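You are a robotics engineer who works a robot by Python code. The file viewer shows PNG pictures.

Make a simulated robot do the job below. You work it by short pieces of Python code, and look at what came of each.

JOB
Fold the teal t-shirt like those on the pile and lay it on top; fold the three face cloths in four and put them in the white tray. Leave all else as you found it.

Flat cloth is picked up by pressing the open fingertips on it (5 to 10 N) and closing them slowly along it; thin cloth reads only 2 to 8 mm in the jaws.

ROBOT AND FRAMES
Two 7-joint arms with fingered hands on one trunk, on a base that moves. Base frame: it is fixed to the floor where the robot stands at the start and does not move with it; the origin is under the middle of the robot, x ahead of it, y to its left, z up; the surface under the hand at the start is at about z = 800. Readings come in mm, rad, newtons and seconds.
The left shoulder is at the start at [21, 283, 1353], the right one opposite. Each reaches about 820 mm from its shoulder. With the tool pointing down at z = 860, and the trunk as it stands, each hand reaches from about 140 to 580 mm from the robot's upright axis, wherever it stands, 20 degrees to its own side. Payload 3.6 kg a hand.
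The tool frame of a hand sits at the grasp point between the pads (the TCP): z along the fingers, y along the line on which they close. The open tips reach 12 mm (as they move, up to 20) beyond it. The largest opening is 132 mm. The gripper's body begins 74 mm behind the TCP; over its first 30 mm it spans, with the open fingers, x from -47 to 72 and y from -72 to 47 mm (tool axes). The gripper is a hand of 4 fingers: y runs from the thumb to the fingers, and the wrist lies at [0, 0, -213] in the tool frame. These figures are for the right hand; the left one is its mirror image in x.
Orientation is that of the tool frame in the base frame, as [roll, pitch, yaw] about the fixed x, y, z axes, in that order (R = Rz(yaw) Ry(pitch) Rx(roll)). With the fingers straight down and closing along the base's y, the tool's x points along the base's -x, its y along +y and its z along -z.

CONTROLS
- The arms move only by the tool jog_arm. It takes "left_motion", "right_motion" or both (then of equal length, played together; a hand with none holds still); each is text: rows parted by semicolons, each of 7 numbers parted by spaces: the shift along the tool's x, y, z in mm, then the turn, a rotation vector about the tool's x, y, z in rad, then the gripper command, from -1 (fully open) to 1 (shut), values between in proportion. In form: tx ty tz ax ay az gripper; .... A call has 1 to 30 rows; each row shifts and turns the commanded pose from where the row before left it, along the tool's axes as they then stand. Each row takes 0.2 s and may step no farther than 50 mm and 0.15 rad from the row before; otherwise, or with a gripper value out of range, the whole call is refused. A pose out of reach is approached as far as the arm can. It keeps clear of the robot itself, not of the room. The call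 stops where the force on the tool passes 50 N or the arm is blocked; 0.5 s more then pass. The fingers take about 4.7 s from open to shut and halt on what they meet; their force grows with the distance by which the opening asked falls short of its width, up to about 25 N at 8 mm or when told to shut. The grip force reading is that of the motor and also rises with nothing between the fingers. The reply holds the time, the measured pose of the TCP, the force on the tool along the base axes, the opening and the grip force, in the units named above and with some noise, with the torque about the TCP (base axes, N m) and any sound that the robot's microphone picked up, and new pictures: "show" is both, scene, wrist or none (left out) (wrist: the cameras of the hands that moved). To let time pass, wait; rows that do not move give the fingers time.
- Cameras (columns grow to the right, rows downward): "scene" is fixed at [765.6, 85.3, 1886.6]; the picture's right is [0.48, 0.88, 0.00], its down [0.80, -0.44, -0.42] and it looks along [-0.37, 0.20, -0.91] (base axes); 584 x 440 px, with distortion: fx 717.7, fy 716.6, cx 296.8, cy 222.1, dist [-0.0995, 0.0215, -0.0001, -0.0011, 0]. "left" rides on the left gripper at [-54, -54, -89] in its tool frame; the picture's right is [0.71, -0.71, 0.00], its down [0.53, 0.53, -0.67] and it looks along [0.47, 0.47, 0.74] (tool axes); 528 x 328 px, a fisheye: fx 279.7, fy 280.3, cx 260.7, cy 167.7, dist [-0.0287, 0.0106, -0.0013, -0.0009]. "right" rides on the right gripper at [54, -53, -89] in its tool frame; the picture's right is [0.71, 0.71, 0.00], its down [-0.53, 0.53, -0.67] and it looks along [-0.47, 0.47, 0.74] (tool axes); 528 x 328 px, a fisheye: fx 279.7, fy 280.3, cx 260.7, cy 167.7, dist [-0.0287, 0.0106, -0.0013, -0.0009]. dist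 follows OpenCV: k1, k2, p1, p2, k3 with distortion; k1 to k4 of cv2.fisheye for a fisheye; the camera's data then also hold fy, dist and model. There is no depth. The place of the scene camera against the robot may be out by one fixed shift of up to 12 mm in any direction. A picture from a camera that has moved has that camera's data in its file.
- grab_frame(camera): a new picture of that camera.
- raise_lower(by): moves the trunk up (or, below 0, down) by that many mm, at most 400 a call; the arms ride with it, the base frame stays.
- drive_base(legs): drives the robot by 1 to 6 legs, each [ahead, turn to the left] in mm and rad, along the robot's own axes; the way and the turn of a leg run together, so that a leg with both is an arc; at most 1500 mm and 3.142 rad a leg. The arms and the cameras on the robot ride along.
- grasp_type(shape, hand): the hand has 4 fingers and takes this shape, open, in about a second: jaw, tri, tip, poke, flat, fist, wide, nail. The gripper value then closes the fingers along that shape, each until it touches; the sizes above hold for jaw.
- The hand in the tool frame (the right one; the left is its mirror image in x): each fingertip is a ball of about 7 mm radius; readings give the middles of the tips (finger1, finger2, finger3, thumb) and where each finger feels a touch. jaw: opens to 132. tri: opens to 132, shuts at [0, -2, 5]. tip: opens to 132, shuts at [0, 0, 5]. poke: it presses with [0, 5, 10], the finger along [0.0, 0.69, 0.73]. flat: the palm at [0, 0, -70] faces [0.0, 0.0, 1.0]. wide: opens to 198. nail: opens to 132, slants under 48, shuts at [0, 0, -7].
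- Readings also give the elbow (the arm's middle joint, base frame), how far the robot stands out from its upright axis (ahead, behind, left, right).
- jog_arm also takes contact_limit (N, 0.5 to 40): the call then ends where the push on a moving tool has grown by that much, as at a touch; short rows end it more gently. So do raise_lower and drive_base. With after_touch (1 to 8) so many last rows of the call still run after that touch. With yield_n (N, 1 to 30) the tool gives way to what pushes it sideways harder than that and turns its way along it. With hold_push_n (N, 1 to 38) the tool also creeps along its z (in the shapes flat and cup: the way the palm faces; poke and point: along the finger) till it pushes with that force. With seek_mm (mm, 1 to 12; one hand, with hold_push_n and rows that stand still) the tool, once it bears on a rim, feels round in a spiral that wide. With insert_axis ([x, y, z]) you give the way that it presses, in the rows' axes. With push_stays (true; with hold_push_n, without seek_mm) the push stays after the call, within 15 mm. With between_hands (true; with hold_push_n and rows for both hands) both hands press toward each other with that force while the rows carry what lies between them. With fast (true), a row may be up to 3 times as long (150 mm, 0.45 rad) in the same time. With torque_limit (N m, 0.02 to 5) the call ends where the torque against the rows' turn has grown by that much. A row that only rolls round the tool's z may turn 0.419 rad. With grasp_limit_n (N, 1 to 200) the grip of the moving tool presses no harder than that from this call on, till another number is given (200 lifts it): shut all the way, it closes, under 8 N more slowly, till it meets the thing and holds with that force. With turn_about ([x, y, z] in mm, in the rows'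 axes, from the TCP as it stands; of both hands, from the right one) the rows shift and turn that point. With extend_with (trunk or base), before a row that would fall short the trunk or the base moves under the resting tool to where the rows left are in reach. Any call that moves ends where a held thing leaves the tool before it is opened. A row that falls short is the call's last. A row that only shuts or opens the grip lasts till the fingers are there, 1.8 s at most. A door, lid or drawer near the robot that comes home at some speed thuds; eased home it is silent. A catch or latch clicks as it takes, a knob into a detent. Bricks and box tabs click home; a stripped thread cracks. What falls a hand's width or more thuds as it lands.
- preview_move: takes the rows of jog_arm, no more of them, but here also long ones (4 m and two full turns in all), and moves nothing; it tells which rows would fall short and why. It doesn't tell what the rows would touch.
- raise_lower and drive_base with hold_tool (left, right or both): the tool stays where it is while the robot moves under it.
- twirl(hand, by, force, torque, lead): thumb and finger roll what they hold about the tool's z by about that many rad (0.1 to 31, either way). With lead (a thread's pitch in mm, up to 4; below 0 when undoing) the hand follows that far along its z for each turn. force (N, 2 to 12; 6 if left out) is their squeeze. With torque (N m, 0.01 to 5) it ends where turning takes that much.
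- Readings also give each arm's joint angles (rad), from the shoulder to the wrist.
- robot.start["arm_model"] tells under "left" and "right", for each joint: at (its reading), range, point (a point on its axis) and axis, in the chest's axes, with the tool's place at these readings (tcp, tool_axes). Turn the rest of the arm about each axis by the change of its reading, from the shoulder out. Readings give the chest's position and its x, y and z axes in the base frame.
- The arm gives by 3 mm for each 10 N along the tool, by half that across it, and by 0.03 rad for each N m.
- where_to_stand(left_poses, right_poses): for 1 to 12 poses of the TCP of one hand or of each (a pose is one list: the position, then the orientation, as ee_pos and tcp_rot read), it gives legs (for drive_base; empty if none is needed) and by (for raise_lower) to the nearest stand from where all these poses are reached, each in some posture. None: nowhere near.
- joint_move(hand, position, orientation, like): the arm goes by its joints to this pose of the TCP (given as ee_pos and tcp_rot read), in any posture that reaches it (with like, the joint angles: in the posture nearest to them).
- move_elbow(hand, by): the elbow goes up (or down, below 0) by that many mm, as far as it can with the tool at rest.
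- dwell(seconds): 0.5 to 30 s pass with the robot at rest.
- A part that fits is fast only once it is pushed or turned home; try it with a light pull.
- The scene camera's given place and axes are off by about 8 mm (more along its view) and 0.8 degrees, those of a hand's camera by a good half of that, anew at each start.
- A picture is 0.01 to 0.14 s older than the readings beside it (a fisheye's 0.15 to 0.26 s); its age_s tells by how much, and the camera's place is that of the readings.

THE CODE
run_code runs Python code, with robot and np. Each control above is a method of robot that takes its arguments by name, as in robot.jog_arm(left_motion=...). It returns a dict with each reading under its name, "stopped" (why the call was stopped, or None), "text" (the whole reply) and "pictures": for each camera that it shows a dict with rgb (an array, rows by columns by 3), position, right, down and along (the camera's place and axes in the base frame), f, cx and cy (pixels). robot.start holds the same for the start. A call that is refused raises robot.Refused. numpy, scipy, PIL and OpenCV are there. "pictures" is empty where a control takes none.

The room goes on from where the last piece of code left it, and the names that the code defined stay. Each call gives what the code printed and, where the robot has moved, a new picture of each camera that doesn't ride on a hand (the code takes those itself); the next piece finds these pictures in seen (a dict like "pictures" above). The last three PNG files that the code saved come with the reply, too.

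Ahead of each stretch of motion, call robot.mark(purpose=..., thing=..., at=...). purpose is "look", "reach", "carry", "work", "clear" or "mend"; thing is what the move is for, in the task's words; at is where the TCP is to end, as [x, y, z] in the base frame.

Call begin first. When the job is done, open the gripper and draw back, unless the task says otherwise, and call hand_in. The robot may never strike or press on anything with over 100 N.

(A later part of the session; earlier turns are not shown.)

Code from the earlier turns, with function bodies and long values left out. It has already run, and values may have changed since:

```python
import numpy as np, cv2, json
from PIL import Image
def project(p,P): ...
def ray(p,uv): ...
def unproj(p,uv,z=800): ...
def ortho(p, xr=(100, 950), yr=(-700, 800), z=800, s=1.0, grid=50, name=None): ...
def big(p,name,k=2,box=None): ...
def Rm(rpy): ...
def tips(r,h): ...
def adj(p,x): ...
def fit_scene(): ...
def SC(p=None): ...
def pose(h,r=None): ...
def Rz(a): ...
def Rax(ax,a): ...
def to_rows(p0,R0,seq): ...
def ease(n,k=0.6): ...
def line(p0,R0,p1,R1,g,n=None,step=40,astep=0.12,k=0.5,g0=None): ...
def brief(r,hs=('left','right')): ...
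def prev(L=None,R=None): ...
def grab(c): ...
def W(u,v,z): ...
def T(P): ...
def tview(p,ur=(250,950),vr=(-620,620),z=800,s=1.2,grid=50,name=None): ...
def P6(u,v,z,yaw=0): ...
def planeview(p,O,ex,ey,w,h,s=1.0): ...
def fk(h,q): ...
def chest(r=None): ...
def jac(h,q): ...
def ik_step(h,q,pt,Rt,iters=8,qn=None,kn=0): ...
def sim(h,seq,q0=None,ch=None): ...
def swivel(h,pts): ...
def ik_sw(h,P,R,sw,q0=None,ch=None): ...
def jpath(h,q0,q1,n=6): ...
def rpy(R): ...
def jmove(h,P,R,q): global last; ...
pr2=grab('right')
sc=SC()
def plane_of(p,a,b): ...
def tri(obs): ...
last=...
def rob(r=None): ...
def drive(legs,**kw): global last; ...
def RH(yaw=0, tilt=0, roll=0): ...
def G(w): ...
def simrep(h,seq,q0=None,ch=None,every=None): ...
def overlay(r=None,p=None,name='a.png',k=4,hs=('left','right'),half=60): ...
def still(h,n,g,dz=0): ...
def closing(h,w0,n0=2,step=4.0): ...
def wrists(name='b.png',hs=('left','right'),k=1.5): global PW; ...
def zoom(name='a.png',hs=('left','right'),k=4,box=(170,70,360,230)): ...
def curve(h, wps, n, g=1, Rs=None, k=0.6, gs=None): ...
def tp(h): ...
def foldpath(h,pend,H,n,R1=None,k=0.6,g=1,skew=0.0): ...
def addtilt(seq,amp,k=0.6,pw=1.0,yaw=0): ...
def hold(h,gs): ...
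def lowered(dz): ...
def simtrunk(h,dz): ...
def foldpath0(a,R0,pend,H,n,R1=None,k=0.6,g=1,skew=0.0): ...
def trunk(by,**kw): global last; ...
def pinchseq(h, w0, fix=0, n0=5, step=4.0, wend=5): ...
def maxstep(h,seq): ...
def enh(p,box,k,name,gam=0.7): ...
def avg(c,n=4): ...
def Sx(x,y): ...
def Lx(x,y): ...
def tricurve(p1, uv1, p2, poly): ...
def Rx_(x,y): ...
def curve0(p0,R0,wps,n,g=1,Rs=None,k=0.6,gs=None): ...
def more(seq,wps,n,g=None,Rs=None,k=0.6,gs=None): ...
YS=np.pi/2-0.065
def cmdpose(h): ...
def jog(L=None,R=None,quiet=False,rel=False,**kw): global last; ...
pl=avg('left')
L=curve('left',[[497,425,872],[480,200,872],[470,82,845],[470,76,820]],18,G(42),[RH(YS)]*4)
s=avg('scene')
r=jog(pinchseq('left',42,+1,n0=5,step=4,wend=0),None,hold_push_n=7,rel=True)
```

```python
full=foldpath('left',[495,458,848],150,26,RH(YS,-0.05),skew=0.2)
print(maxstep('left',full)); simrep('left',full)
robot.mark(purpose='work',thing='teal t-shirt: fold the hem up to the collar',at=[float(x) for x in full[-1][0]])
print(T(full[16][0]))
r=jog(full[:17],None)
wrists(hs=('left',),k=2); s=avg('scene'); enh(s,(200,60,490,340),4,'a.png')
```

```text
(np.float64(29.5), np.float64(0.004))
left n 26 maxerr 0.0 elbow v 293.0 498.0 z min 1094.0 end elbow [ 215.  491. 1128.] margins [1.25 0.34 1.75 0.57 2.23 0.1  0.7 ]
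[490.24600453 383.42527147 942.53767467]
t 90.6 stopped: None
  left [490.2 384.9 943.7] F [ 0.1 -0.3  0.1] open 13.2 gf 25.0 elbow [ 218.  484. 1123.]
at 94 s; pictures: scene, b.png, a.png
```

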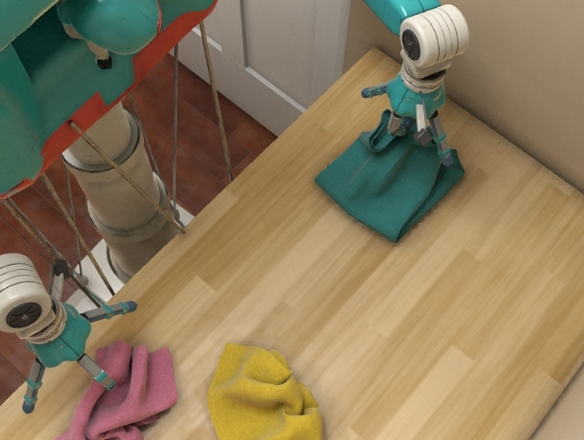

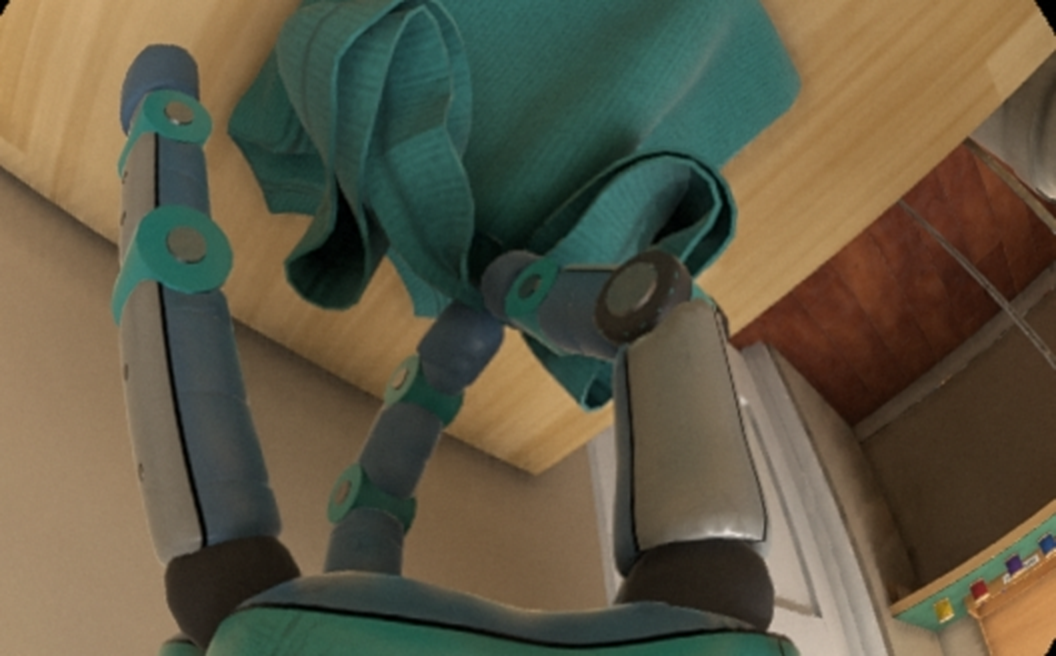

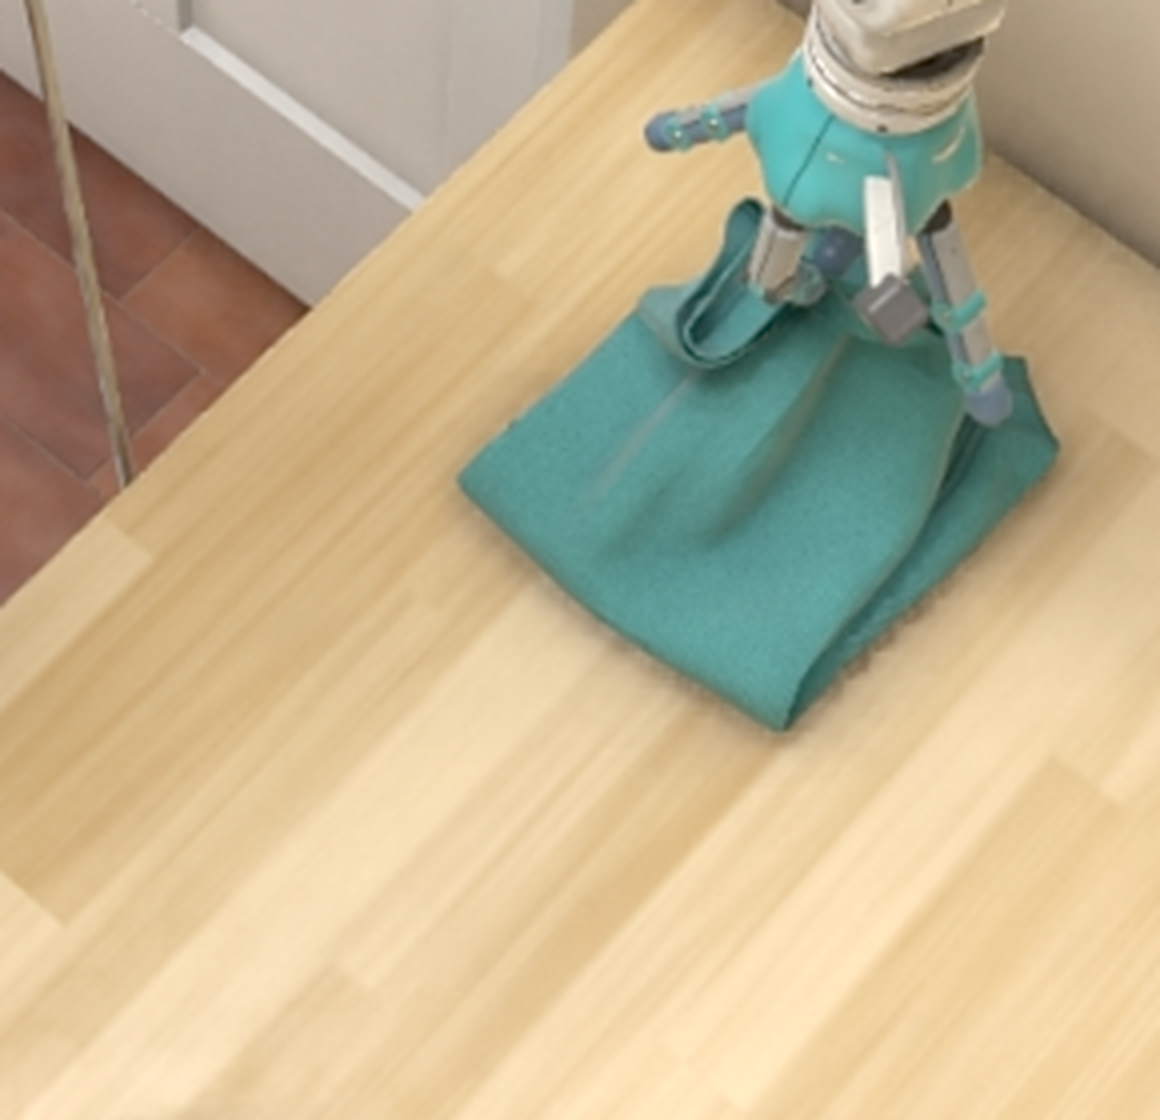

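```python
print(last['stands out'],rob(),last['left_joint angles'])
sw0=swivel('left',fk('left',last['left_joint angles'])[2]); print(sw0)
P,R=pose('left')
for sw in (sw0,0.5,0.4,0.3,0.2):
    q,e,pts=ik_sw('left',P,R,sw); print(round(sw,2),q.round(2),round(e,1),T(pts[3]).round(0)); simrep('left',full[17:],q)
tview(s,ur=(300,700),vr=(150,600),s=2.5,z=810,name='c.png')
```

```text
[440.0, 260.0, 500.0, 580.0] (np.float64(163.6713408327262), np.float64(46.21744465045175), 0.07800000000000001) [0.117, 0.531, -0.307, 1.864, 0.586, -1.766, 1.89]
0.6490117829485811
0.65 [ 0.12  0.53 -0.31  1.86  0.58 -1.76  1.89] 0.0 [ 218.  483. 1123.]
left n 9 maxerr 0.0 elbow v 490.0 497.0 z min 1126.0 end elbow [ 215.  490. 1127.] margins [1.25 0.95 2.28 0.71 2.23 0.3  1.17]
0.5 [ 0.09  0.42 -0.21  1.86  0.48 -1.82  1.78] 0.0 [ 212.  454. 1108.]
left n 9 maxerr 0.0 elbow v 462.0 472.0 z min 1111.0 end elbow [ 211.  467. 1114.] margins [1.23 0.84 2.38 0.71 2.33 0.24 1.27]
0.4 [ 0.08  0.34 -0.15  1.85  0.4  -1.86  1.7 ] 0.0 [ 210.  434. 1100.]
left n 9 maxerr 0.0 elbow v 442.0 455.0 z min 1102.0 end elbow [ 210.  452. 1107.] margins [1.22 0.77 2.45 0.71 2.4  0.2  1.35]
0.3 [ 0.07  0.27 -0.08  1.85  0.32 -1.89  1.62] 0.0 [ 209.  413. 1093.]
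left n 9 maxerr 0.0 elbow v 421.0 437.0 z min 1095.0 end elbow [ 211.  435. 1100.] margins [1.22 0.69 2.52 0.71 2.47 0.17 1.42]
0.2 [ 0.07  0.19 -0.02  1.85  0.24 -1.91  1.54] 0.0 [ 209.  391. 1088.]
left n 9 maxerr 0.0 elbow v 400.0 419.0 z min 1090.0 end elbow [ 213.  418. 1095.] margins [1.22 0.62 2.49 0.71 2.55 0.14 1.51]
at 94 s; pictures: c.png
```

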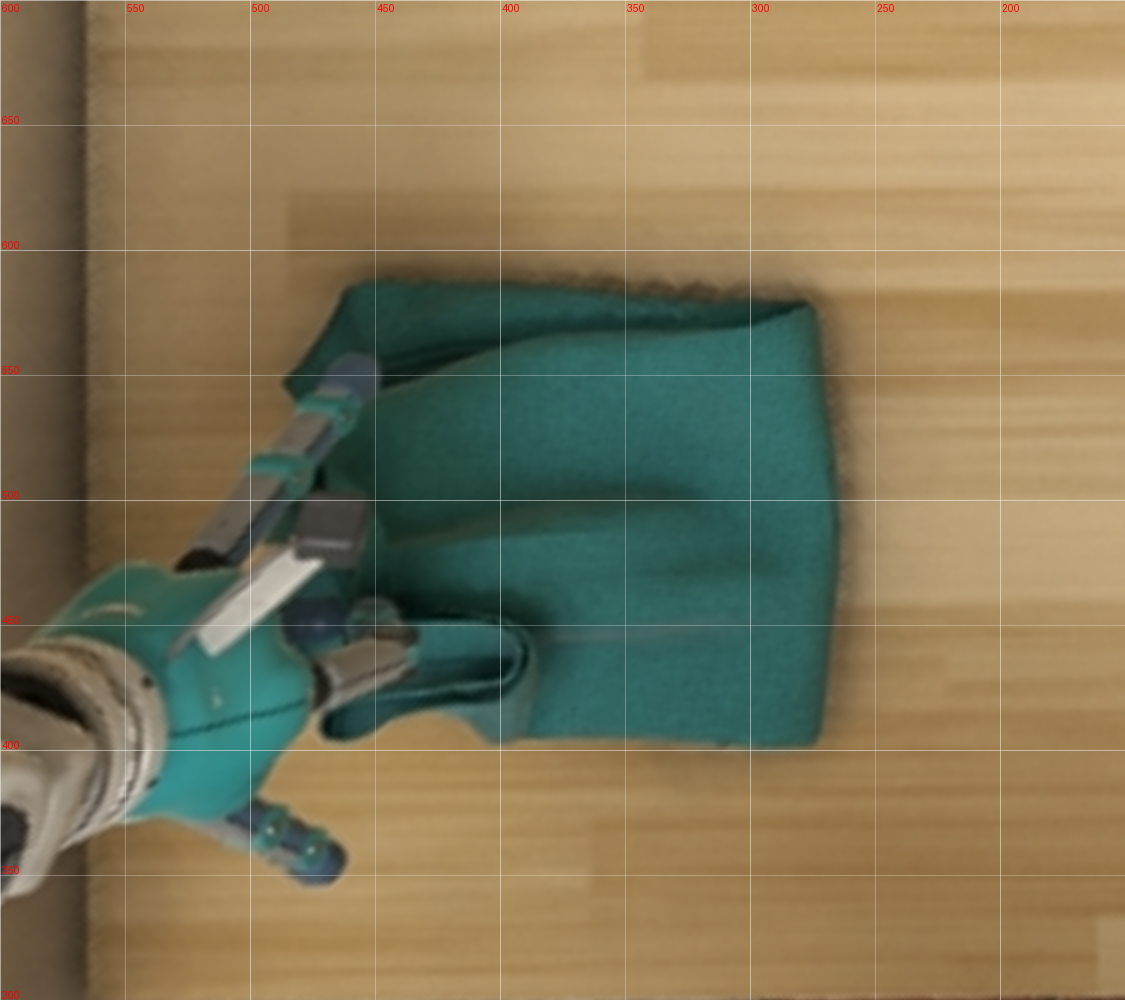

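```python
last=robot.move_elbow(hand='left',by=-28); print(T(last['left_elbow']),last['stands out'],tp('left'))
L=curve('left',[[493,425,912],[495,450,878],[496,460,846]],9,1,[RH(YS,-0.08),RH(YS,-0.12),RH(YS,-0.14)])
simrep('left',L)
r=jog(L,None); print(r['stands out'])
wrists(hs=('left',),k=2); s=avg('scene',2); enh(s,(280,60,490,270),5,'a.png'); tview(s,ur=(300,700),vr=(150,600),s=2.5,z=815,name='c.png')
```

```text
[ 210.42591521  437.30605325 1101.1       ] [440.0, 260.0, 450.0, 580.0] [490.56625612 384.52803325 944.2       ]
left n 9 maxerr 0.0 elbow v 440.0 458.0 z min 1102.0 end elbow [ 215.  457. 1110.] margins [1.22 0.76 2.42 0.68 2.31 0.17 1.31]
t 96.8 stopped: None
  left [495.7 460.1 845.5] F [ 0.  -0.5 -0.5] open 13.2 gf 24.8 elbow [ 213.  455. 1109.]
[450.0, 260.0, 470.0, 580.0]
at 98 s; pictures: scene, b.png, a.png, c.png
```

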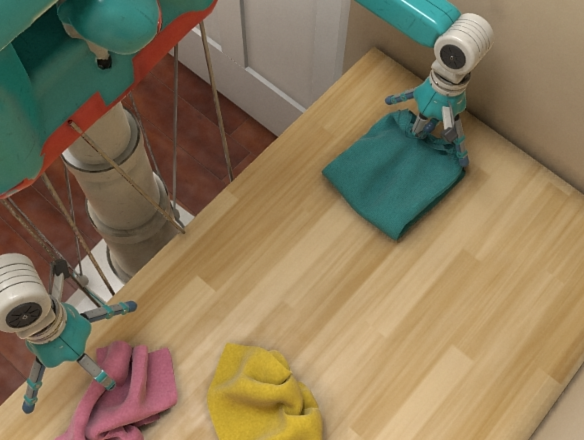

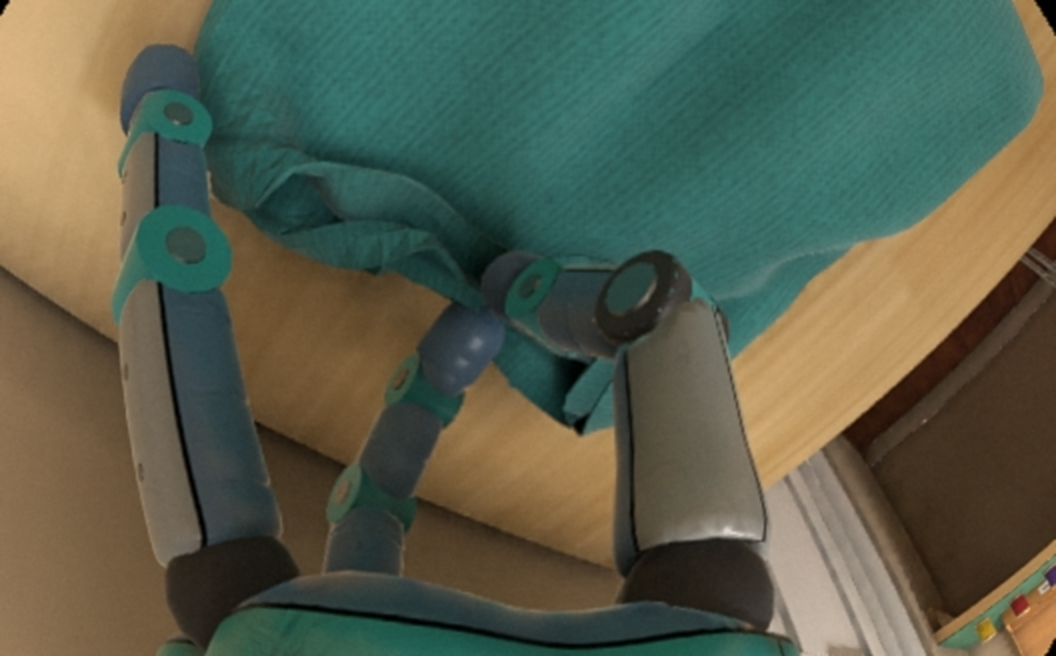

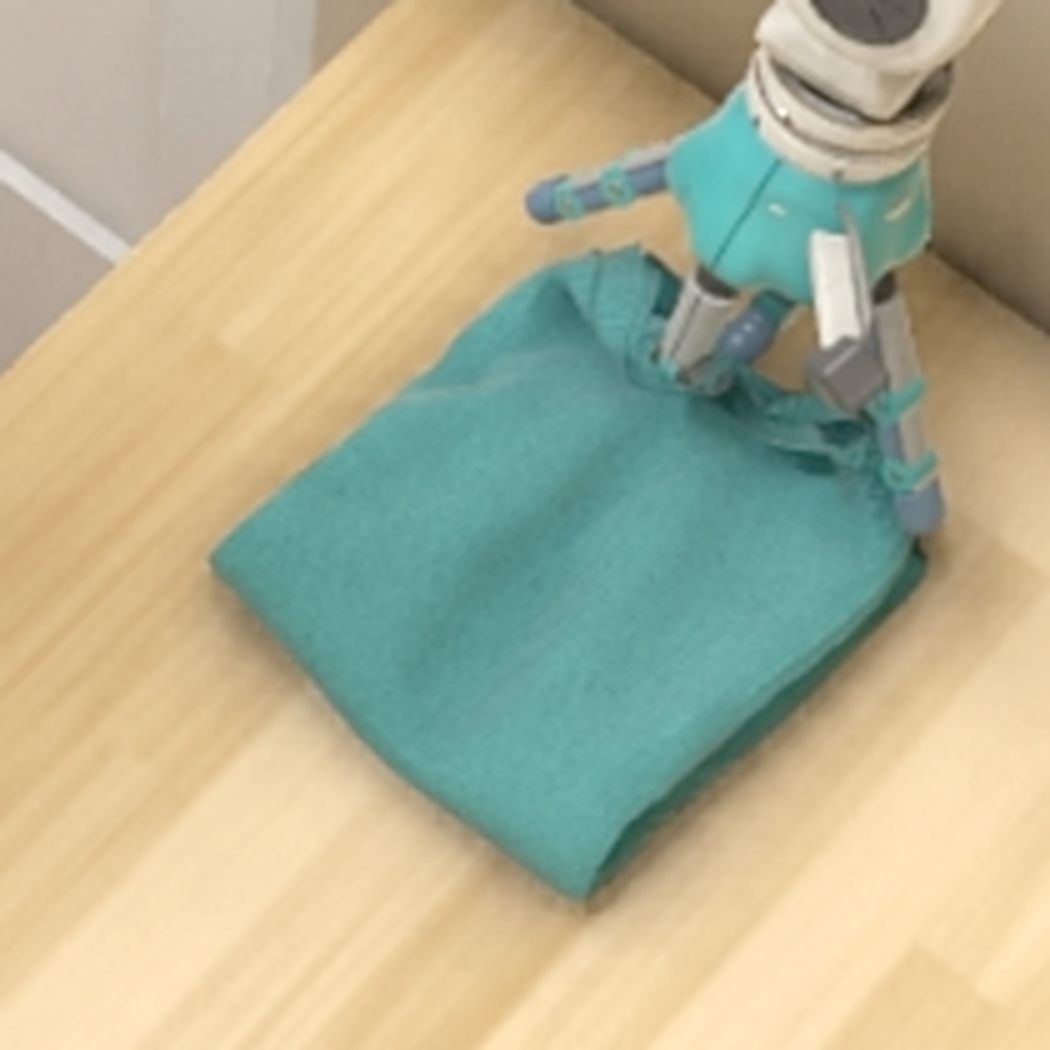

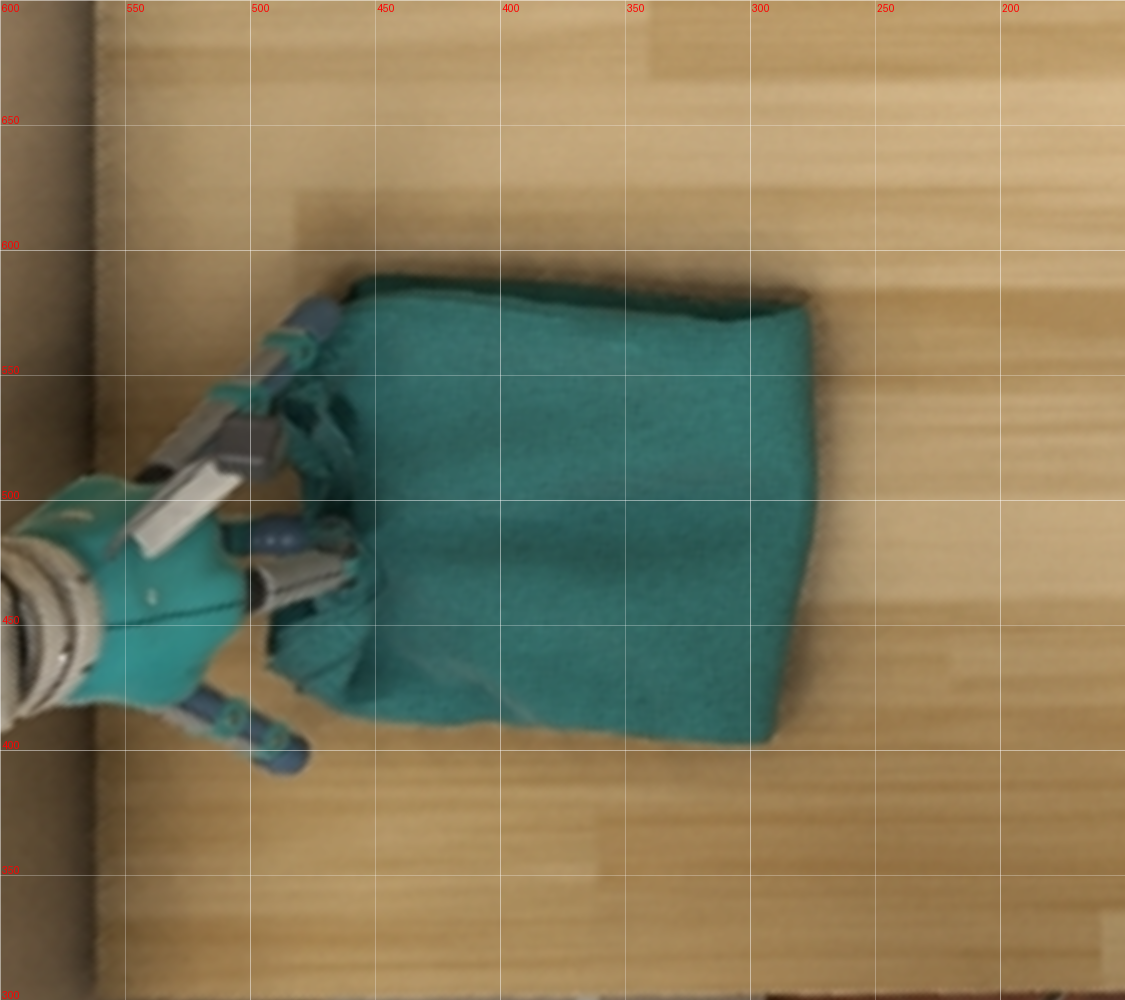

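```python
l=tp('left')
robot.mark(purpose='clear',thing='teal t-shirt, hem',at=[float(x) for x in W(496,470,890)])
L=hold('left',[G(28)]*1)+curve('left',[[497,474,845],[497,484,852]],5,G(28),[RH(YS,-0.06),RH(YS,0)])
L=more(L,[[497,478,880],[495,430,895],[494,386,868]],19,G(104),[RH(YS-0.2),RH(0.55),RH(-0.065)],k=0.25)
print(maxstep('left',L)); simrep('left',L)
r=jog(L,None)
wrists(hs=('left',),k=2); s=avg('scene',2); enh(s,(280,60,490,270),5,'a.png'); tview(s,ur=(300,700),vr=(150,600),s=2.5,z=815,name='c.png')
```

```text
(np.float64(9.3), np.float64(0.118))
left n 25 maxerr 0.0 elbow v 455.0 502.0 z min 1109.0 end elbow [ 234.  500. 1138.] margins [1.24 0.81 2.   0.84 2.24 0.43 1.53]
t 104.5 stopped: None
  left [494.4 385.9 868. ] F [0.  0.  0.1] open 103.2 gf 0.1 elbow [ 234.  498. 1136.]
at 104 s; pictures: scene, b.png, a.png, c.png
```

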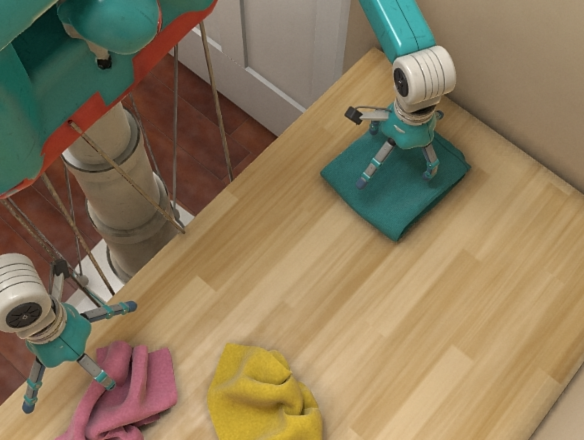

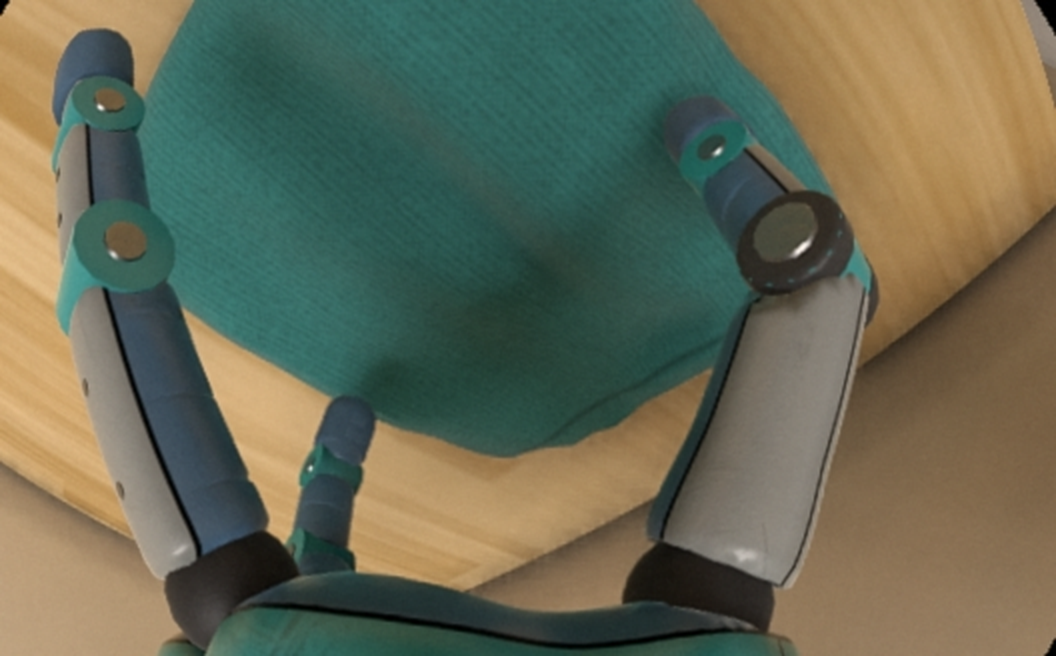

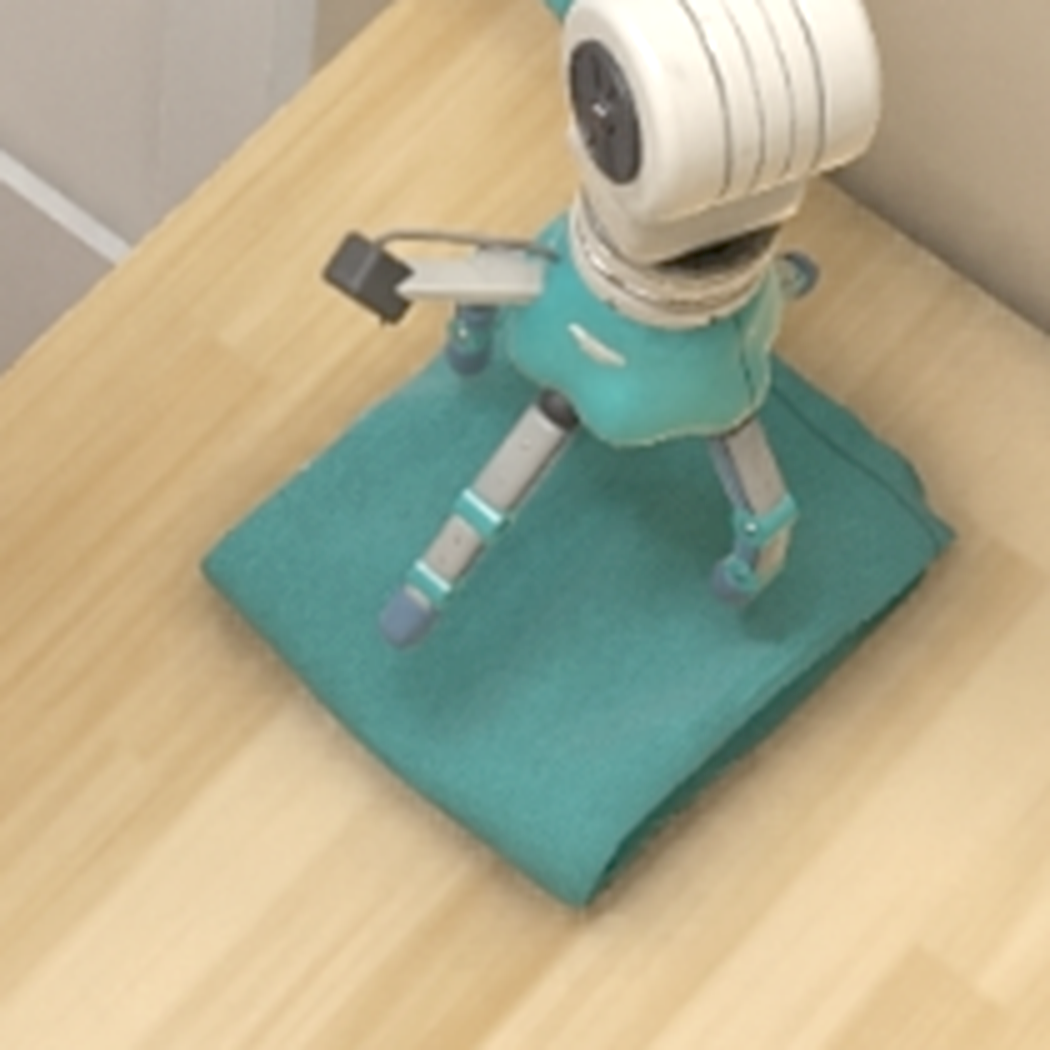

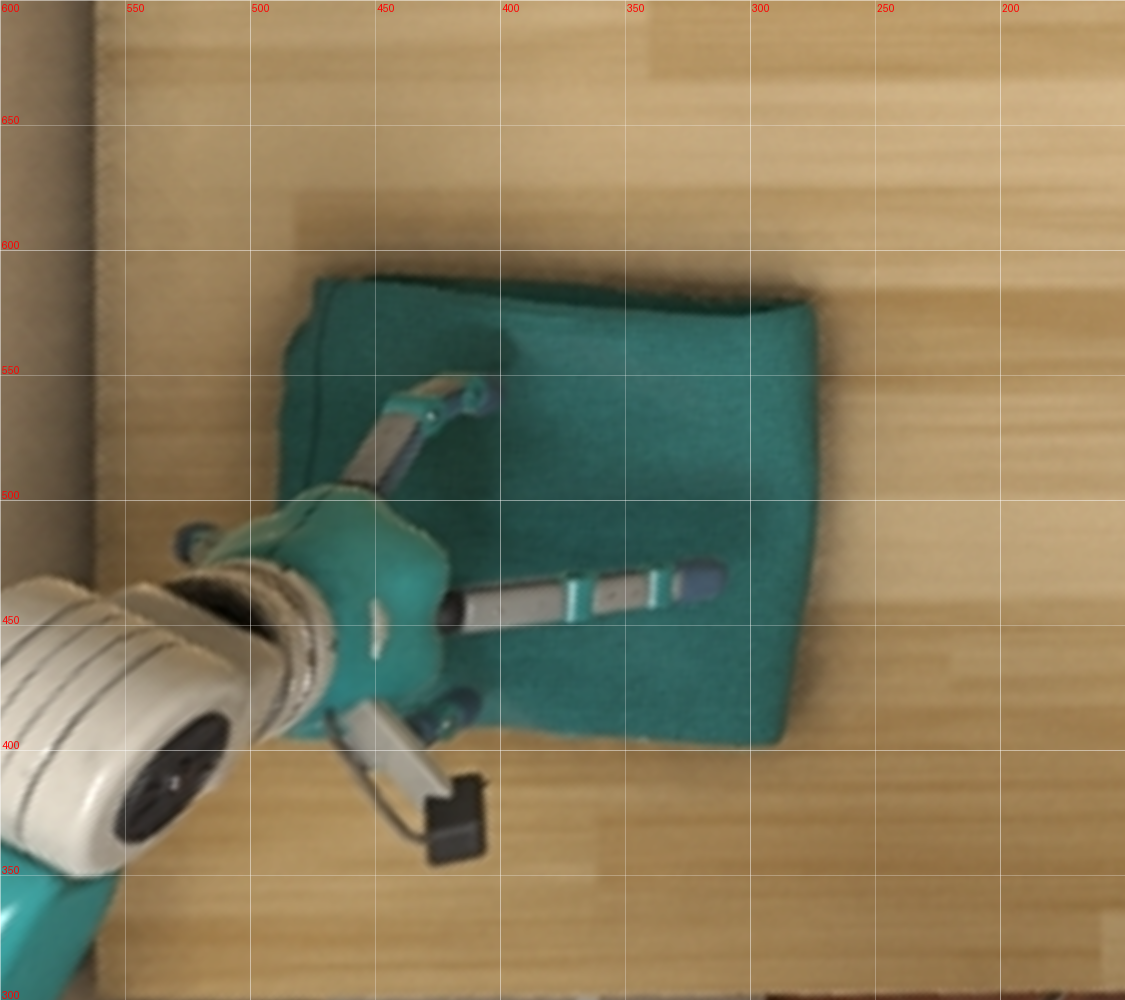

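```python
print(last['stands out'],last['left_torque'])
def guard(h,seq,lim=(-515,485)):
    o=sim(h,seq); E=np.array([T(x[3][3]) for x in o]); e0=T(last[h+'_elbow'])
    assert E[:,1].max()<=max(lim[1],e0[1]+2) and E[:,1].min()>=min(lim[0],e0[1]-2),(h,'elbow',E[:,1].min(),E[:,1].max())
    m,a=maxstep(h,seq); assert m<49 and a<0.149,(h,m,a)
    return E
def go(L=None,R=None,**kw):
    for h,s_ in (('left',L),('right',R)):
        if s_: guard(h,s_)
    return jog(L,R,**kw)
D=curve('left',[[494,386,836]],4,G(104))
S1=curve0([494,386,828],RH(-0.065),[[446,150,828]],26,G(104),[RH(np.pi/2-0.065)],k=0.4)
print(guard('left',D+S1).round(0)[::3]); simrep('left',D+S1)
```

```text
[420.0, 260.0, 520.0, 580.0] [-0.01, -0.01, -0.01]
[[ 234.  496. 1135.]
 [ 236.  487. 1130.]
 [ 232.  471. 1120.]
 [ 227.  452. 1110.]
 [ 220.  427. 1099.]
 [ 213.  397. 1090.]
 [ 205.  365. 1084.]
 [ 198.  333. 1081.]
 [ 193.  305. 1081.]
 [ 188.  281. 1084.]]
left n 30 maxerr 0.0 elbow v 269.0 496.0 z min 1081.0 end elbow [ 186.  269. 1086.] margins [1.13 0.24 1.98 0.91 2.25 0.47 1.08]
at 104 s; pictures: none, as the robot has not moved
```

```python
robot.mark(purpose='work',thing='teal t-shirt: turn the folded shirt for lifting',at=[float(x) for x in W(446,150,826)])
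r=go(D,None)
r=jog(hold('left',[G(104)]*5),None,hold_push_n=5,rel=True)
z=tp('left')[2]
S1=curve0(tp('left'),pose('left')[1],[[446,150,z]],26,G(104),[RH(np.pi/2-0.065)],k=0.4)
r=jog(S1[:10],None,hold_push_n=5,rel=True)
wrists(hs=('left',),k=2); s=avg('scene',2); tview(s,ur=(280,700),vr=(0,600),s=2.2,z=815,name='c.png')
```

```text
t 105.5 stopped: None
  left [494.  386.  836.4] F [ 0.1 -0.3  0.6] open 103.4 gf 0.0 elbow [ 235.  488. 1130.]
t 106.9 stopped: None
  left [493.2 385.5 828.3] F [0.4 0.1 1. ] open 103.4 gf 0.1 elbow [ 235.  485. 1129.]
t 109.8 stopped: None
  left [477.7 301.2 824.5] F [1.5 0.5 4.8] open 92.8 gf 3.5 elbow [ 216.  416. 1095.]
at 111 s; pictures: scene, b.png, c.png
```

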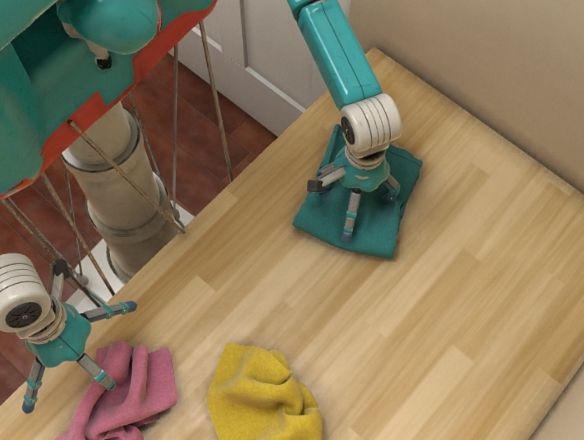

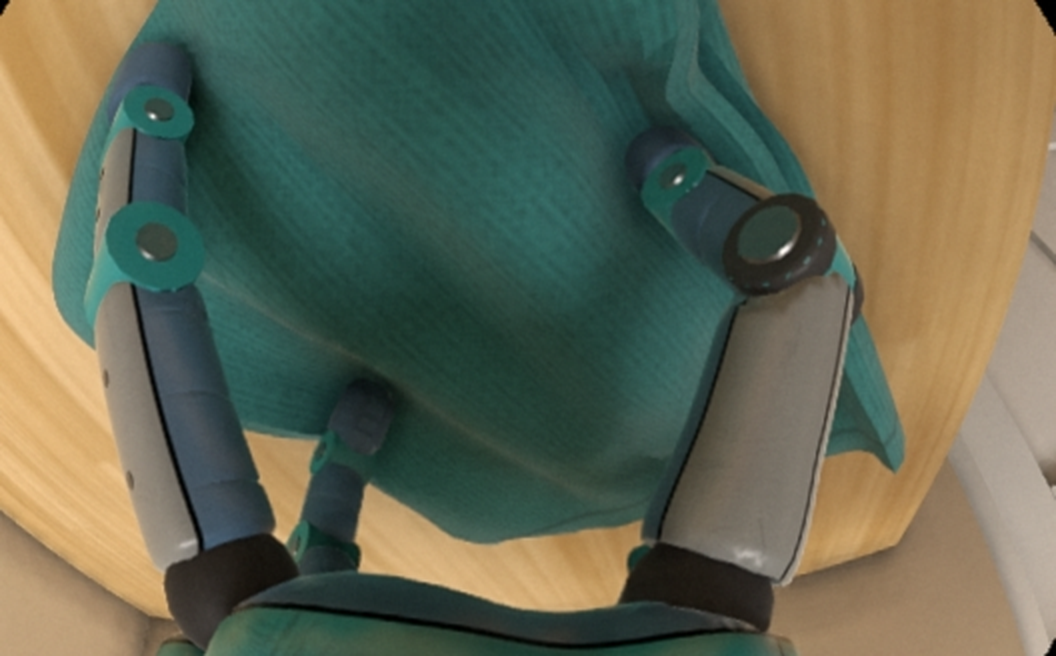

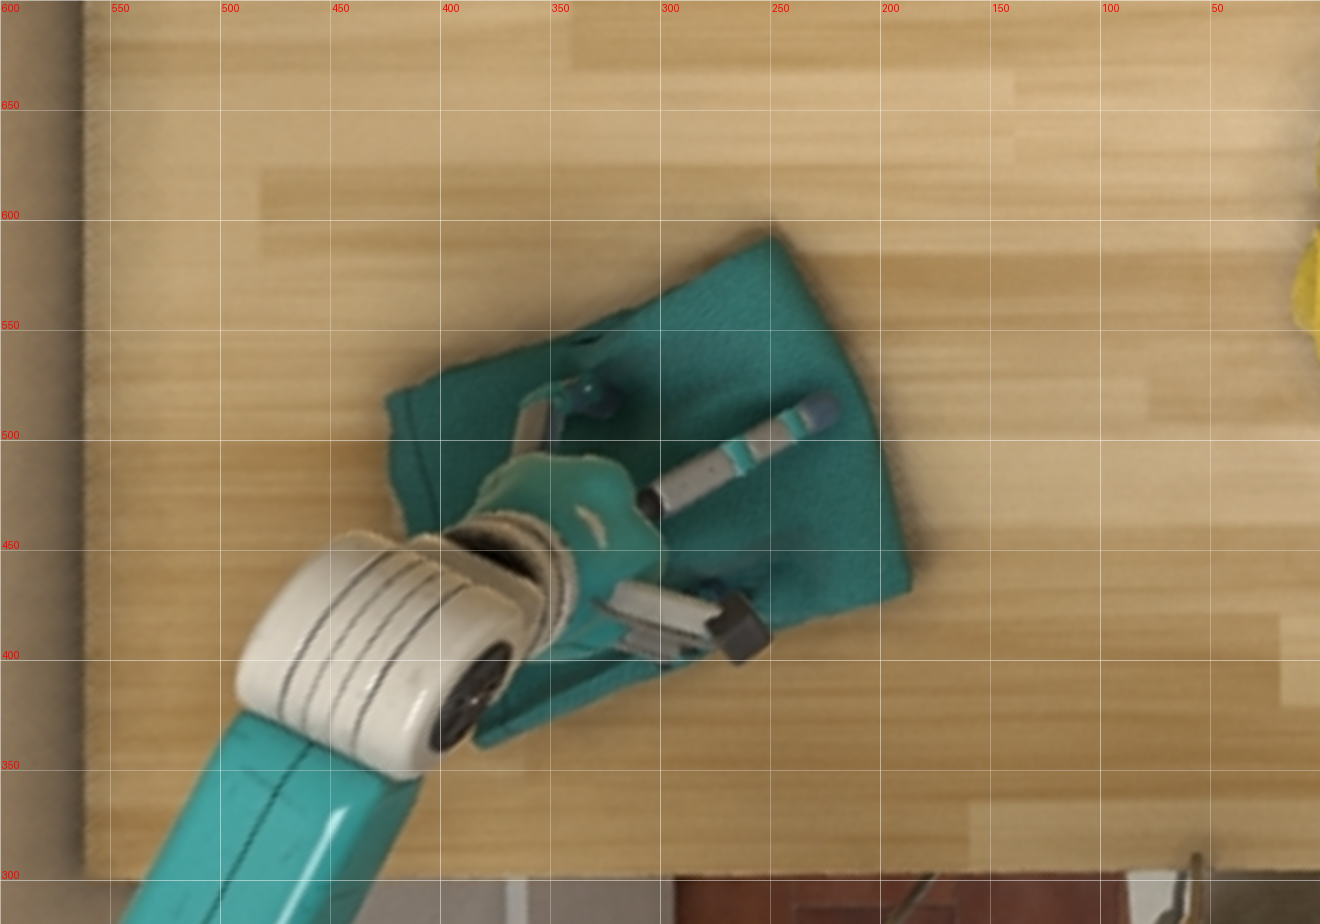

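```python
print(r['left_fingertips'])
z=tp('left')[2]
S2=curve0(tp('left'),pose('left')[1],[[448,152,z]],17,G(104),[RH(np.pi/2-0.03)],k=0.4)
guard('left',S2)
r=jog(S2,None,hold_push_n=4,rel=True); print(r['left_fingertips'])
wrists(hs=('left',),k=2); s=avg('scene',2); tview(s,ur=(280,700),vr=(-50,450),s=2.4,z=815,name='c.png')
```

```text
[[-91.3, -0.7, -5.0], [0.0, 49.1, 6.2], [89.8, 0.1, -4.3], [0.6, -49.0, 6.2]]
t 114.6 stopped: None
  left [446.8 151.9 823.7] F [0.8 1.2 3.5] open 85.6 gf 0.4 elbow [ 186.  266. 1086.]
[[-96.0, -0.2, -9.1], [-0.6, 51.9, 5.2], [95.2, 0.0, -8.8], [0.1, -48.4, 5.0]]
at 117 s; pictures: scene, b.png, c.png
```

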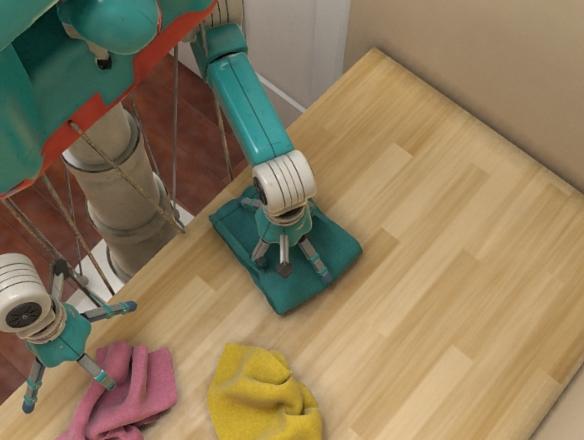

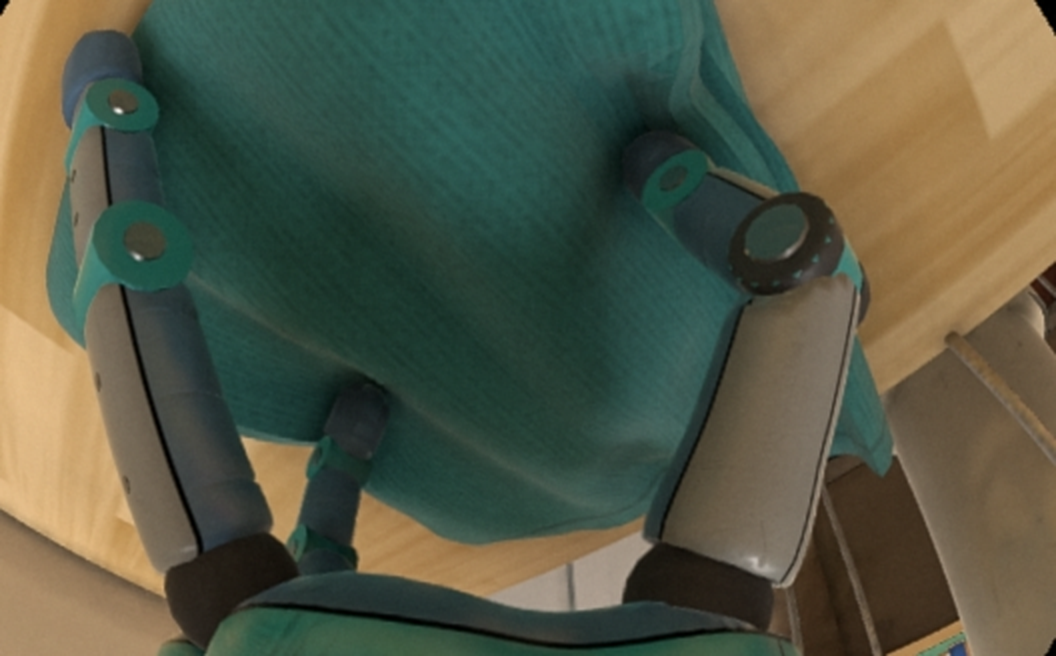

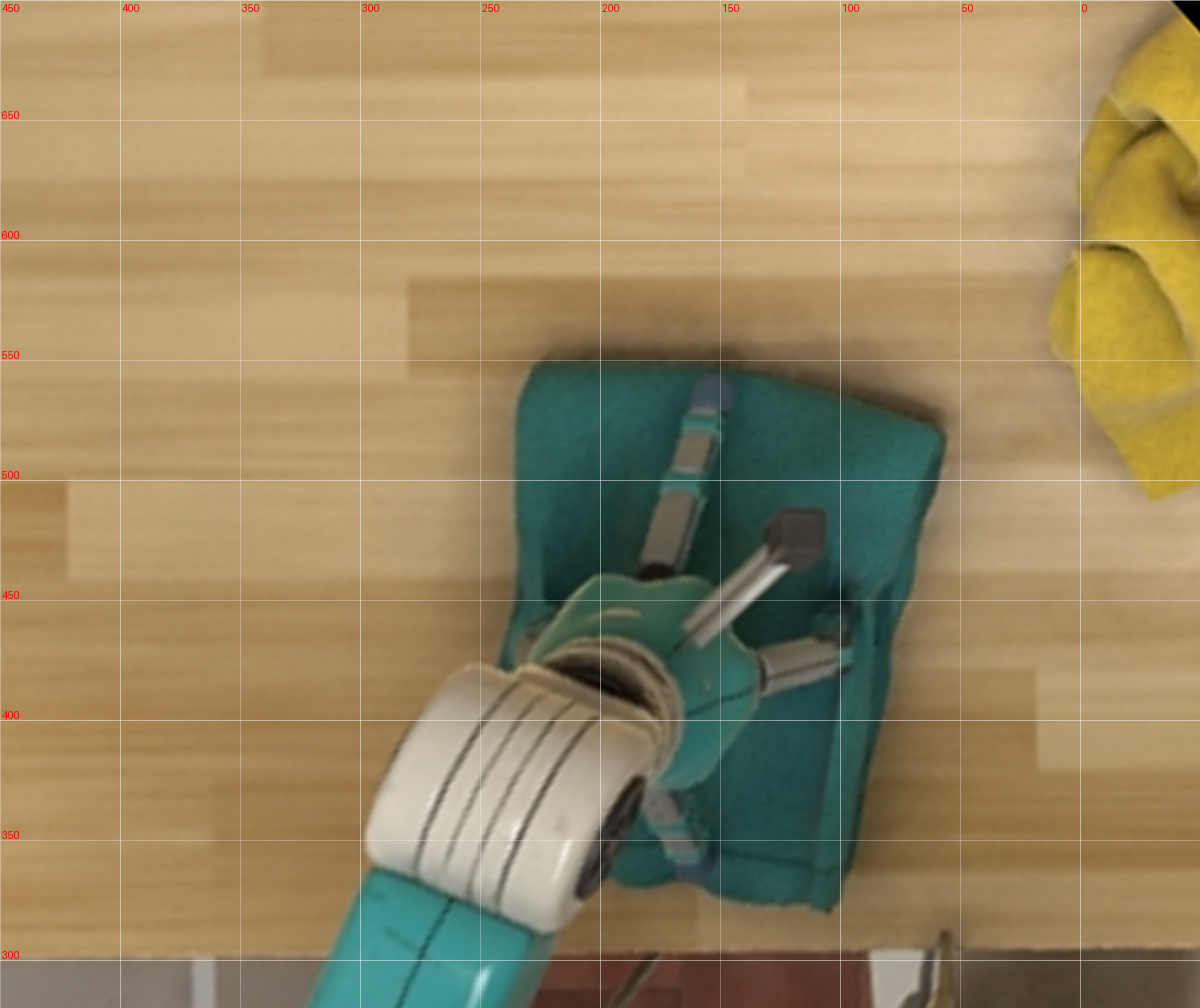

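```python
big(s,'a.png',4,(0,0,280,320))
big(pr2,'c.png',1)
print(unproj(sc,np.array([(595,775),(258,1338)])/4-.5,125).round(0))
ang=-0.16
cu,cv=524,146
def pairpos(cu,cv,z,ang,half=68):
    n=np.array([-np.sin(ang),np.cos(ang),0]); c=np.array([cu,cv,z]); return c+half*n,c-half*n
pl_,pr_=pairpos(cu,cv,826,ang)
for yl,yr in [(-0.44,np.pi-0.44),(-0.44,-0.44),(-0.6,np.pi-0.6)]:
    L=curve('left',[[447,152,880],pl_+[0,0,50],pl_],26,G(40),[RH(1.3),RH(ang+yl+0.2),RH(ang+yl)],k=0.2)
    Rr=curve('right',[[430,-80,905],pr_+[0,0,50],pr_],26,G(40),[RH((ang+yr)*0.5),RH((ang+yr)*0.92),RH(ang+yr)],k=0.2)
    simrep('left',L);simrep('right',Rr); print(maxstep('left',L),maxstep('right',Rr)); print(prev(L,Rr)['text'])
```

```text
[[-201.  169.  125.]
 [  67. -181.  125.]]
left n 26 maxerr 0.0 elbow v 267.0 395.0 z min 1082.0 end elbow [ 317.  385. 1122.] margins [1.12 0.24 1.72 0.86 2.36 0.3  1.09]
right n 26 maxerr 0.0 elbow v -456.0 -157.0 z min 1176.0 end elbow [ 446. -157. 1193.] margins [1.27 0.42 0.95 0.28 1.83 0.6  1.78]
(np.float64(13.6), np.float64(0.145)) (np.float64(20.1), np.float64(0.151))
every row is in reach
left fingertips at the last pose, as now bent (base frame): [[406.0, 291.0, 834.0], [480.0, 370.0, 819.0], [453.0, 475.0, 832.0], [383.0, 395.0, 819.0]]
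right fingertips at the last pose, as now bent (base frame): [[432.0, 156.0, 835.0], [403.0, 263.0, 820.0], [479.0, 342.0, 834.0], [508.0, 236.0, 821.0]]
left n 26 maxerr 0.0 elbow v 267.0 395.0 z min 1082.0 end elbow [ 317.  385. 1122.] margins [1.12 0.24 1.72 0.86 2.36 0.3  1.09]
right n 26 maxerr 0.0 elbow v -452.0 -153.0 z min 1110.0 end elbow [ 366. -153. 1131.] margins [1.23 0.3  1.48 0.28 2.4  0.32 1.35]
(np.float64(13.6), np.float64(0.145)) (np.float64(20.1), np.float64(0.043))
every row is in reach
left fingertips at the last pose, as now bent (base frame): [[406.0, 291.0, 834.0], [480.0, 370.0, 819.0], [453.0, 475.0, 832.0], [383.0, 395.0, 819.0]]
right fingertips at the last pose, as now bent (base frame): [[479.0, 343.0, 835.0], [508.0, 236.0, 820.0], [432.0, 157.0, 835.0], [403.0, 263.0, 821.0]]
left n 26 maxerr 0.0 elbow v 267.0 401.0 z min 1082.0 end elbow [ 323.  390. 1125.] margins [1.12 0.24 1.67 0.86 2.33 0.3  1.09]
right n 26 maxerr 0.0 elbow v -456.0 -158.0 z min 1174.0 end elbow [ 443. -158. 1190.] margins [1.26 0.42 0.98 0.28 1.86 0.58 1.77]
(np.float64(13.6), np.float64(0.159)) (np.float64(20.1), np.float64(0.142))
every row is in reach
left fingertips at the last pose, as now bent (base frame): [[392.0, 296.0, 834.0], [477.0, 362.0, 819.0], [467.0, 470.0, 832.0], [386.0, 402.0, 819.0]]
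right fingertips at the last pose, as now bent (base frame): [[417.0, 161.0, 835.0], [406.0, 271.0, 820.0], [494.0, 337.0, 834.0], [505.0, 228.0, 821.0]]
at 117 s; pictures: scene, a.png, c.png
```

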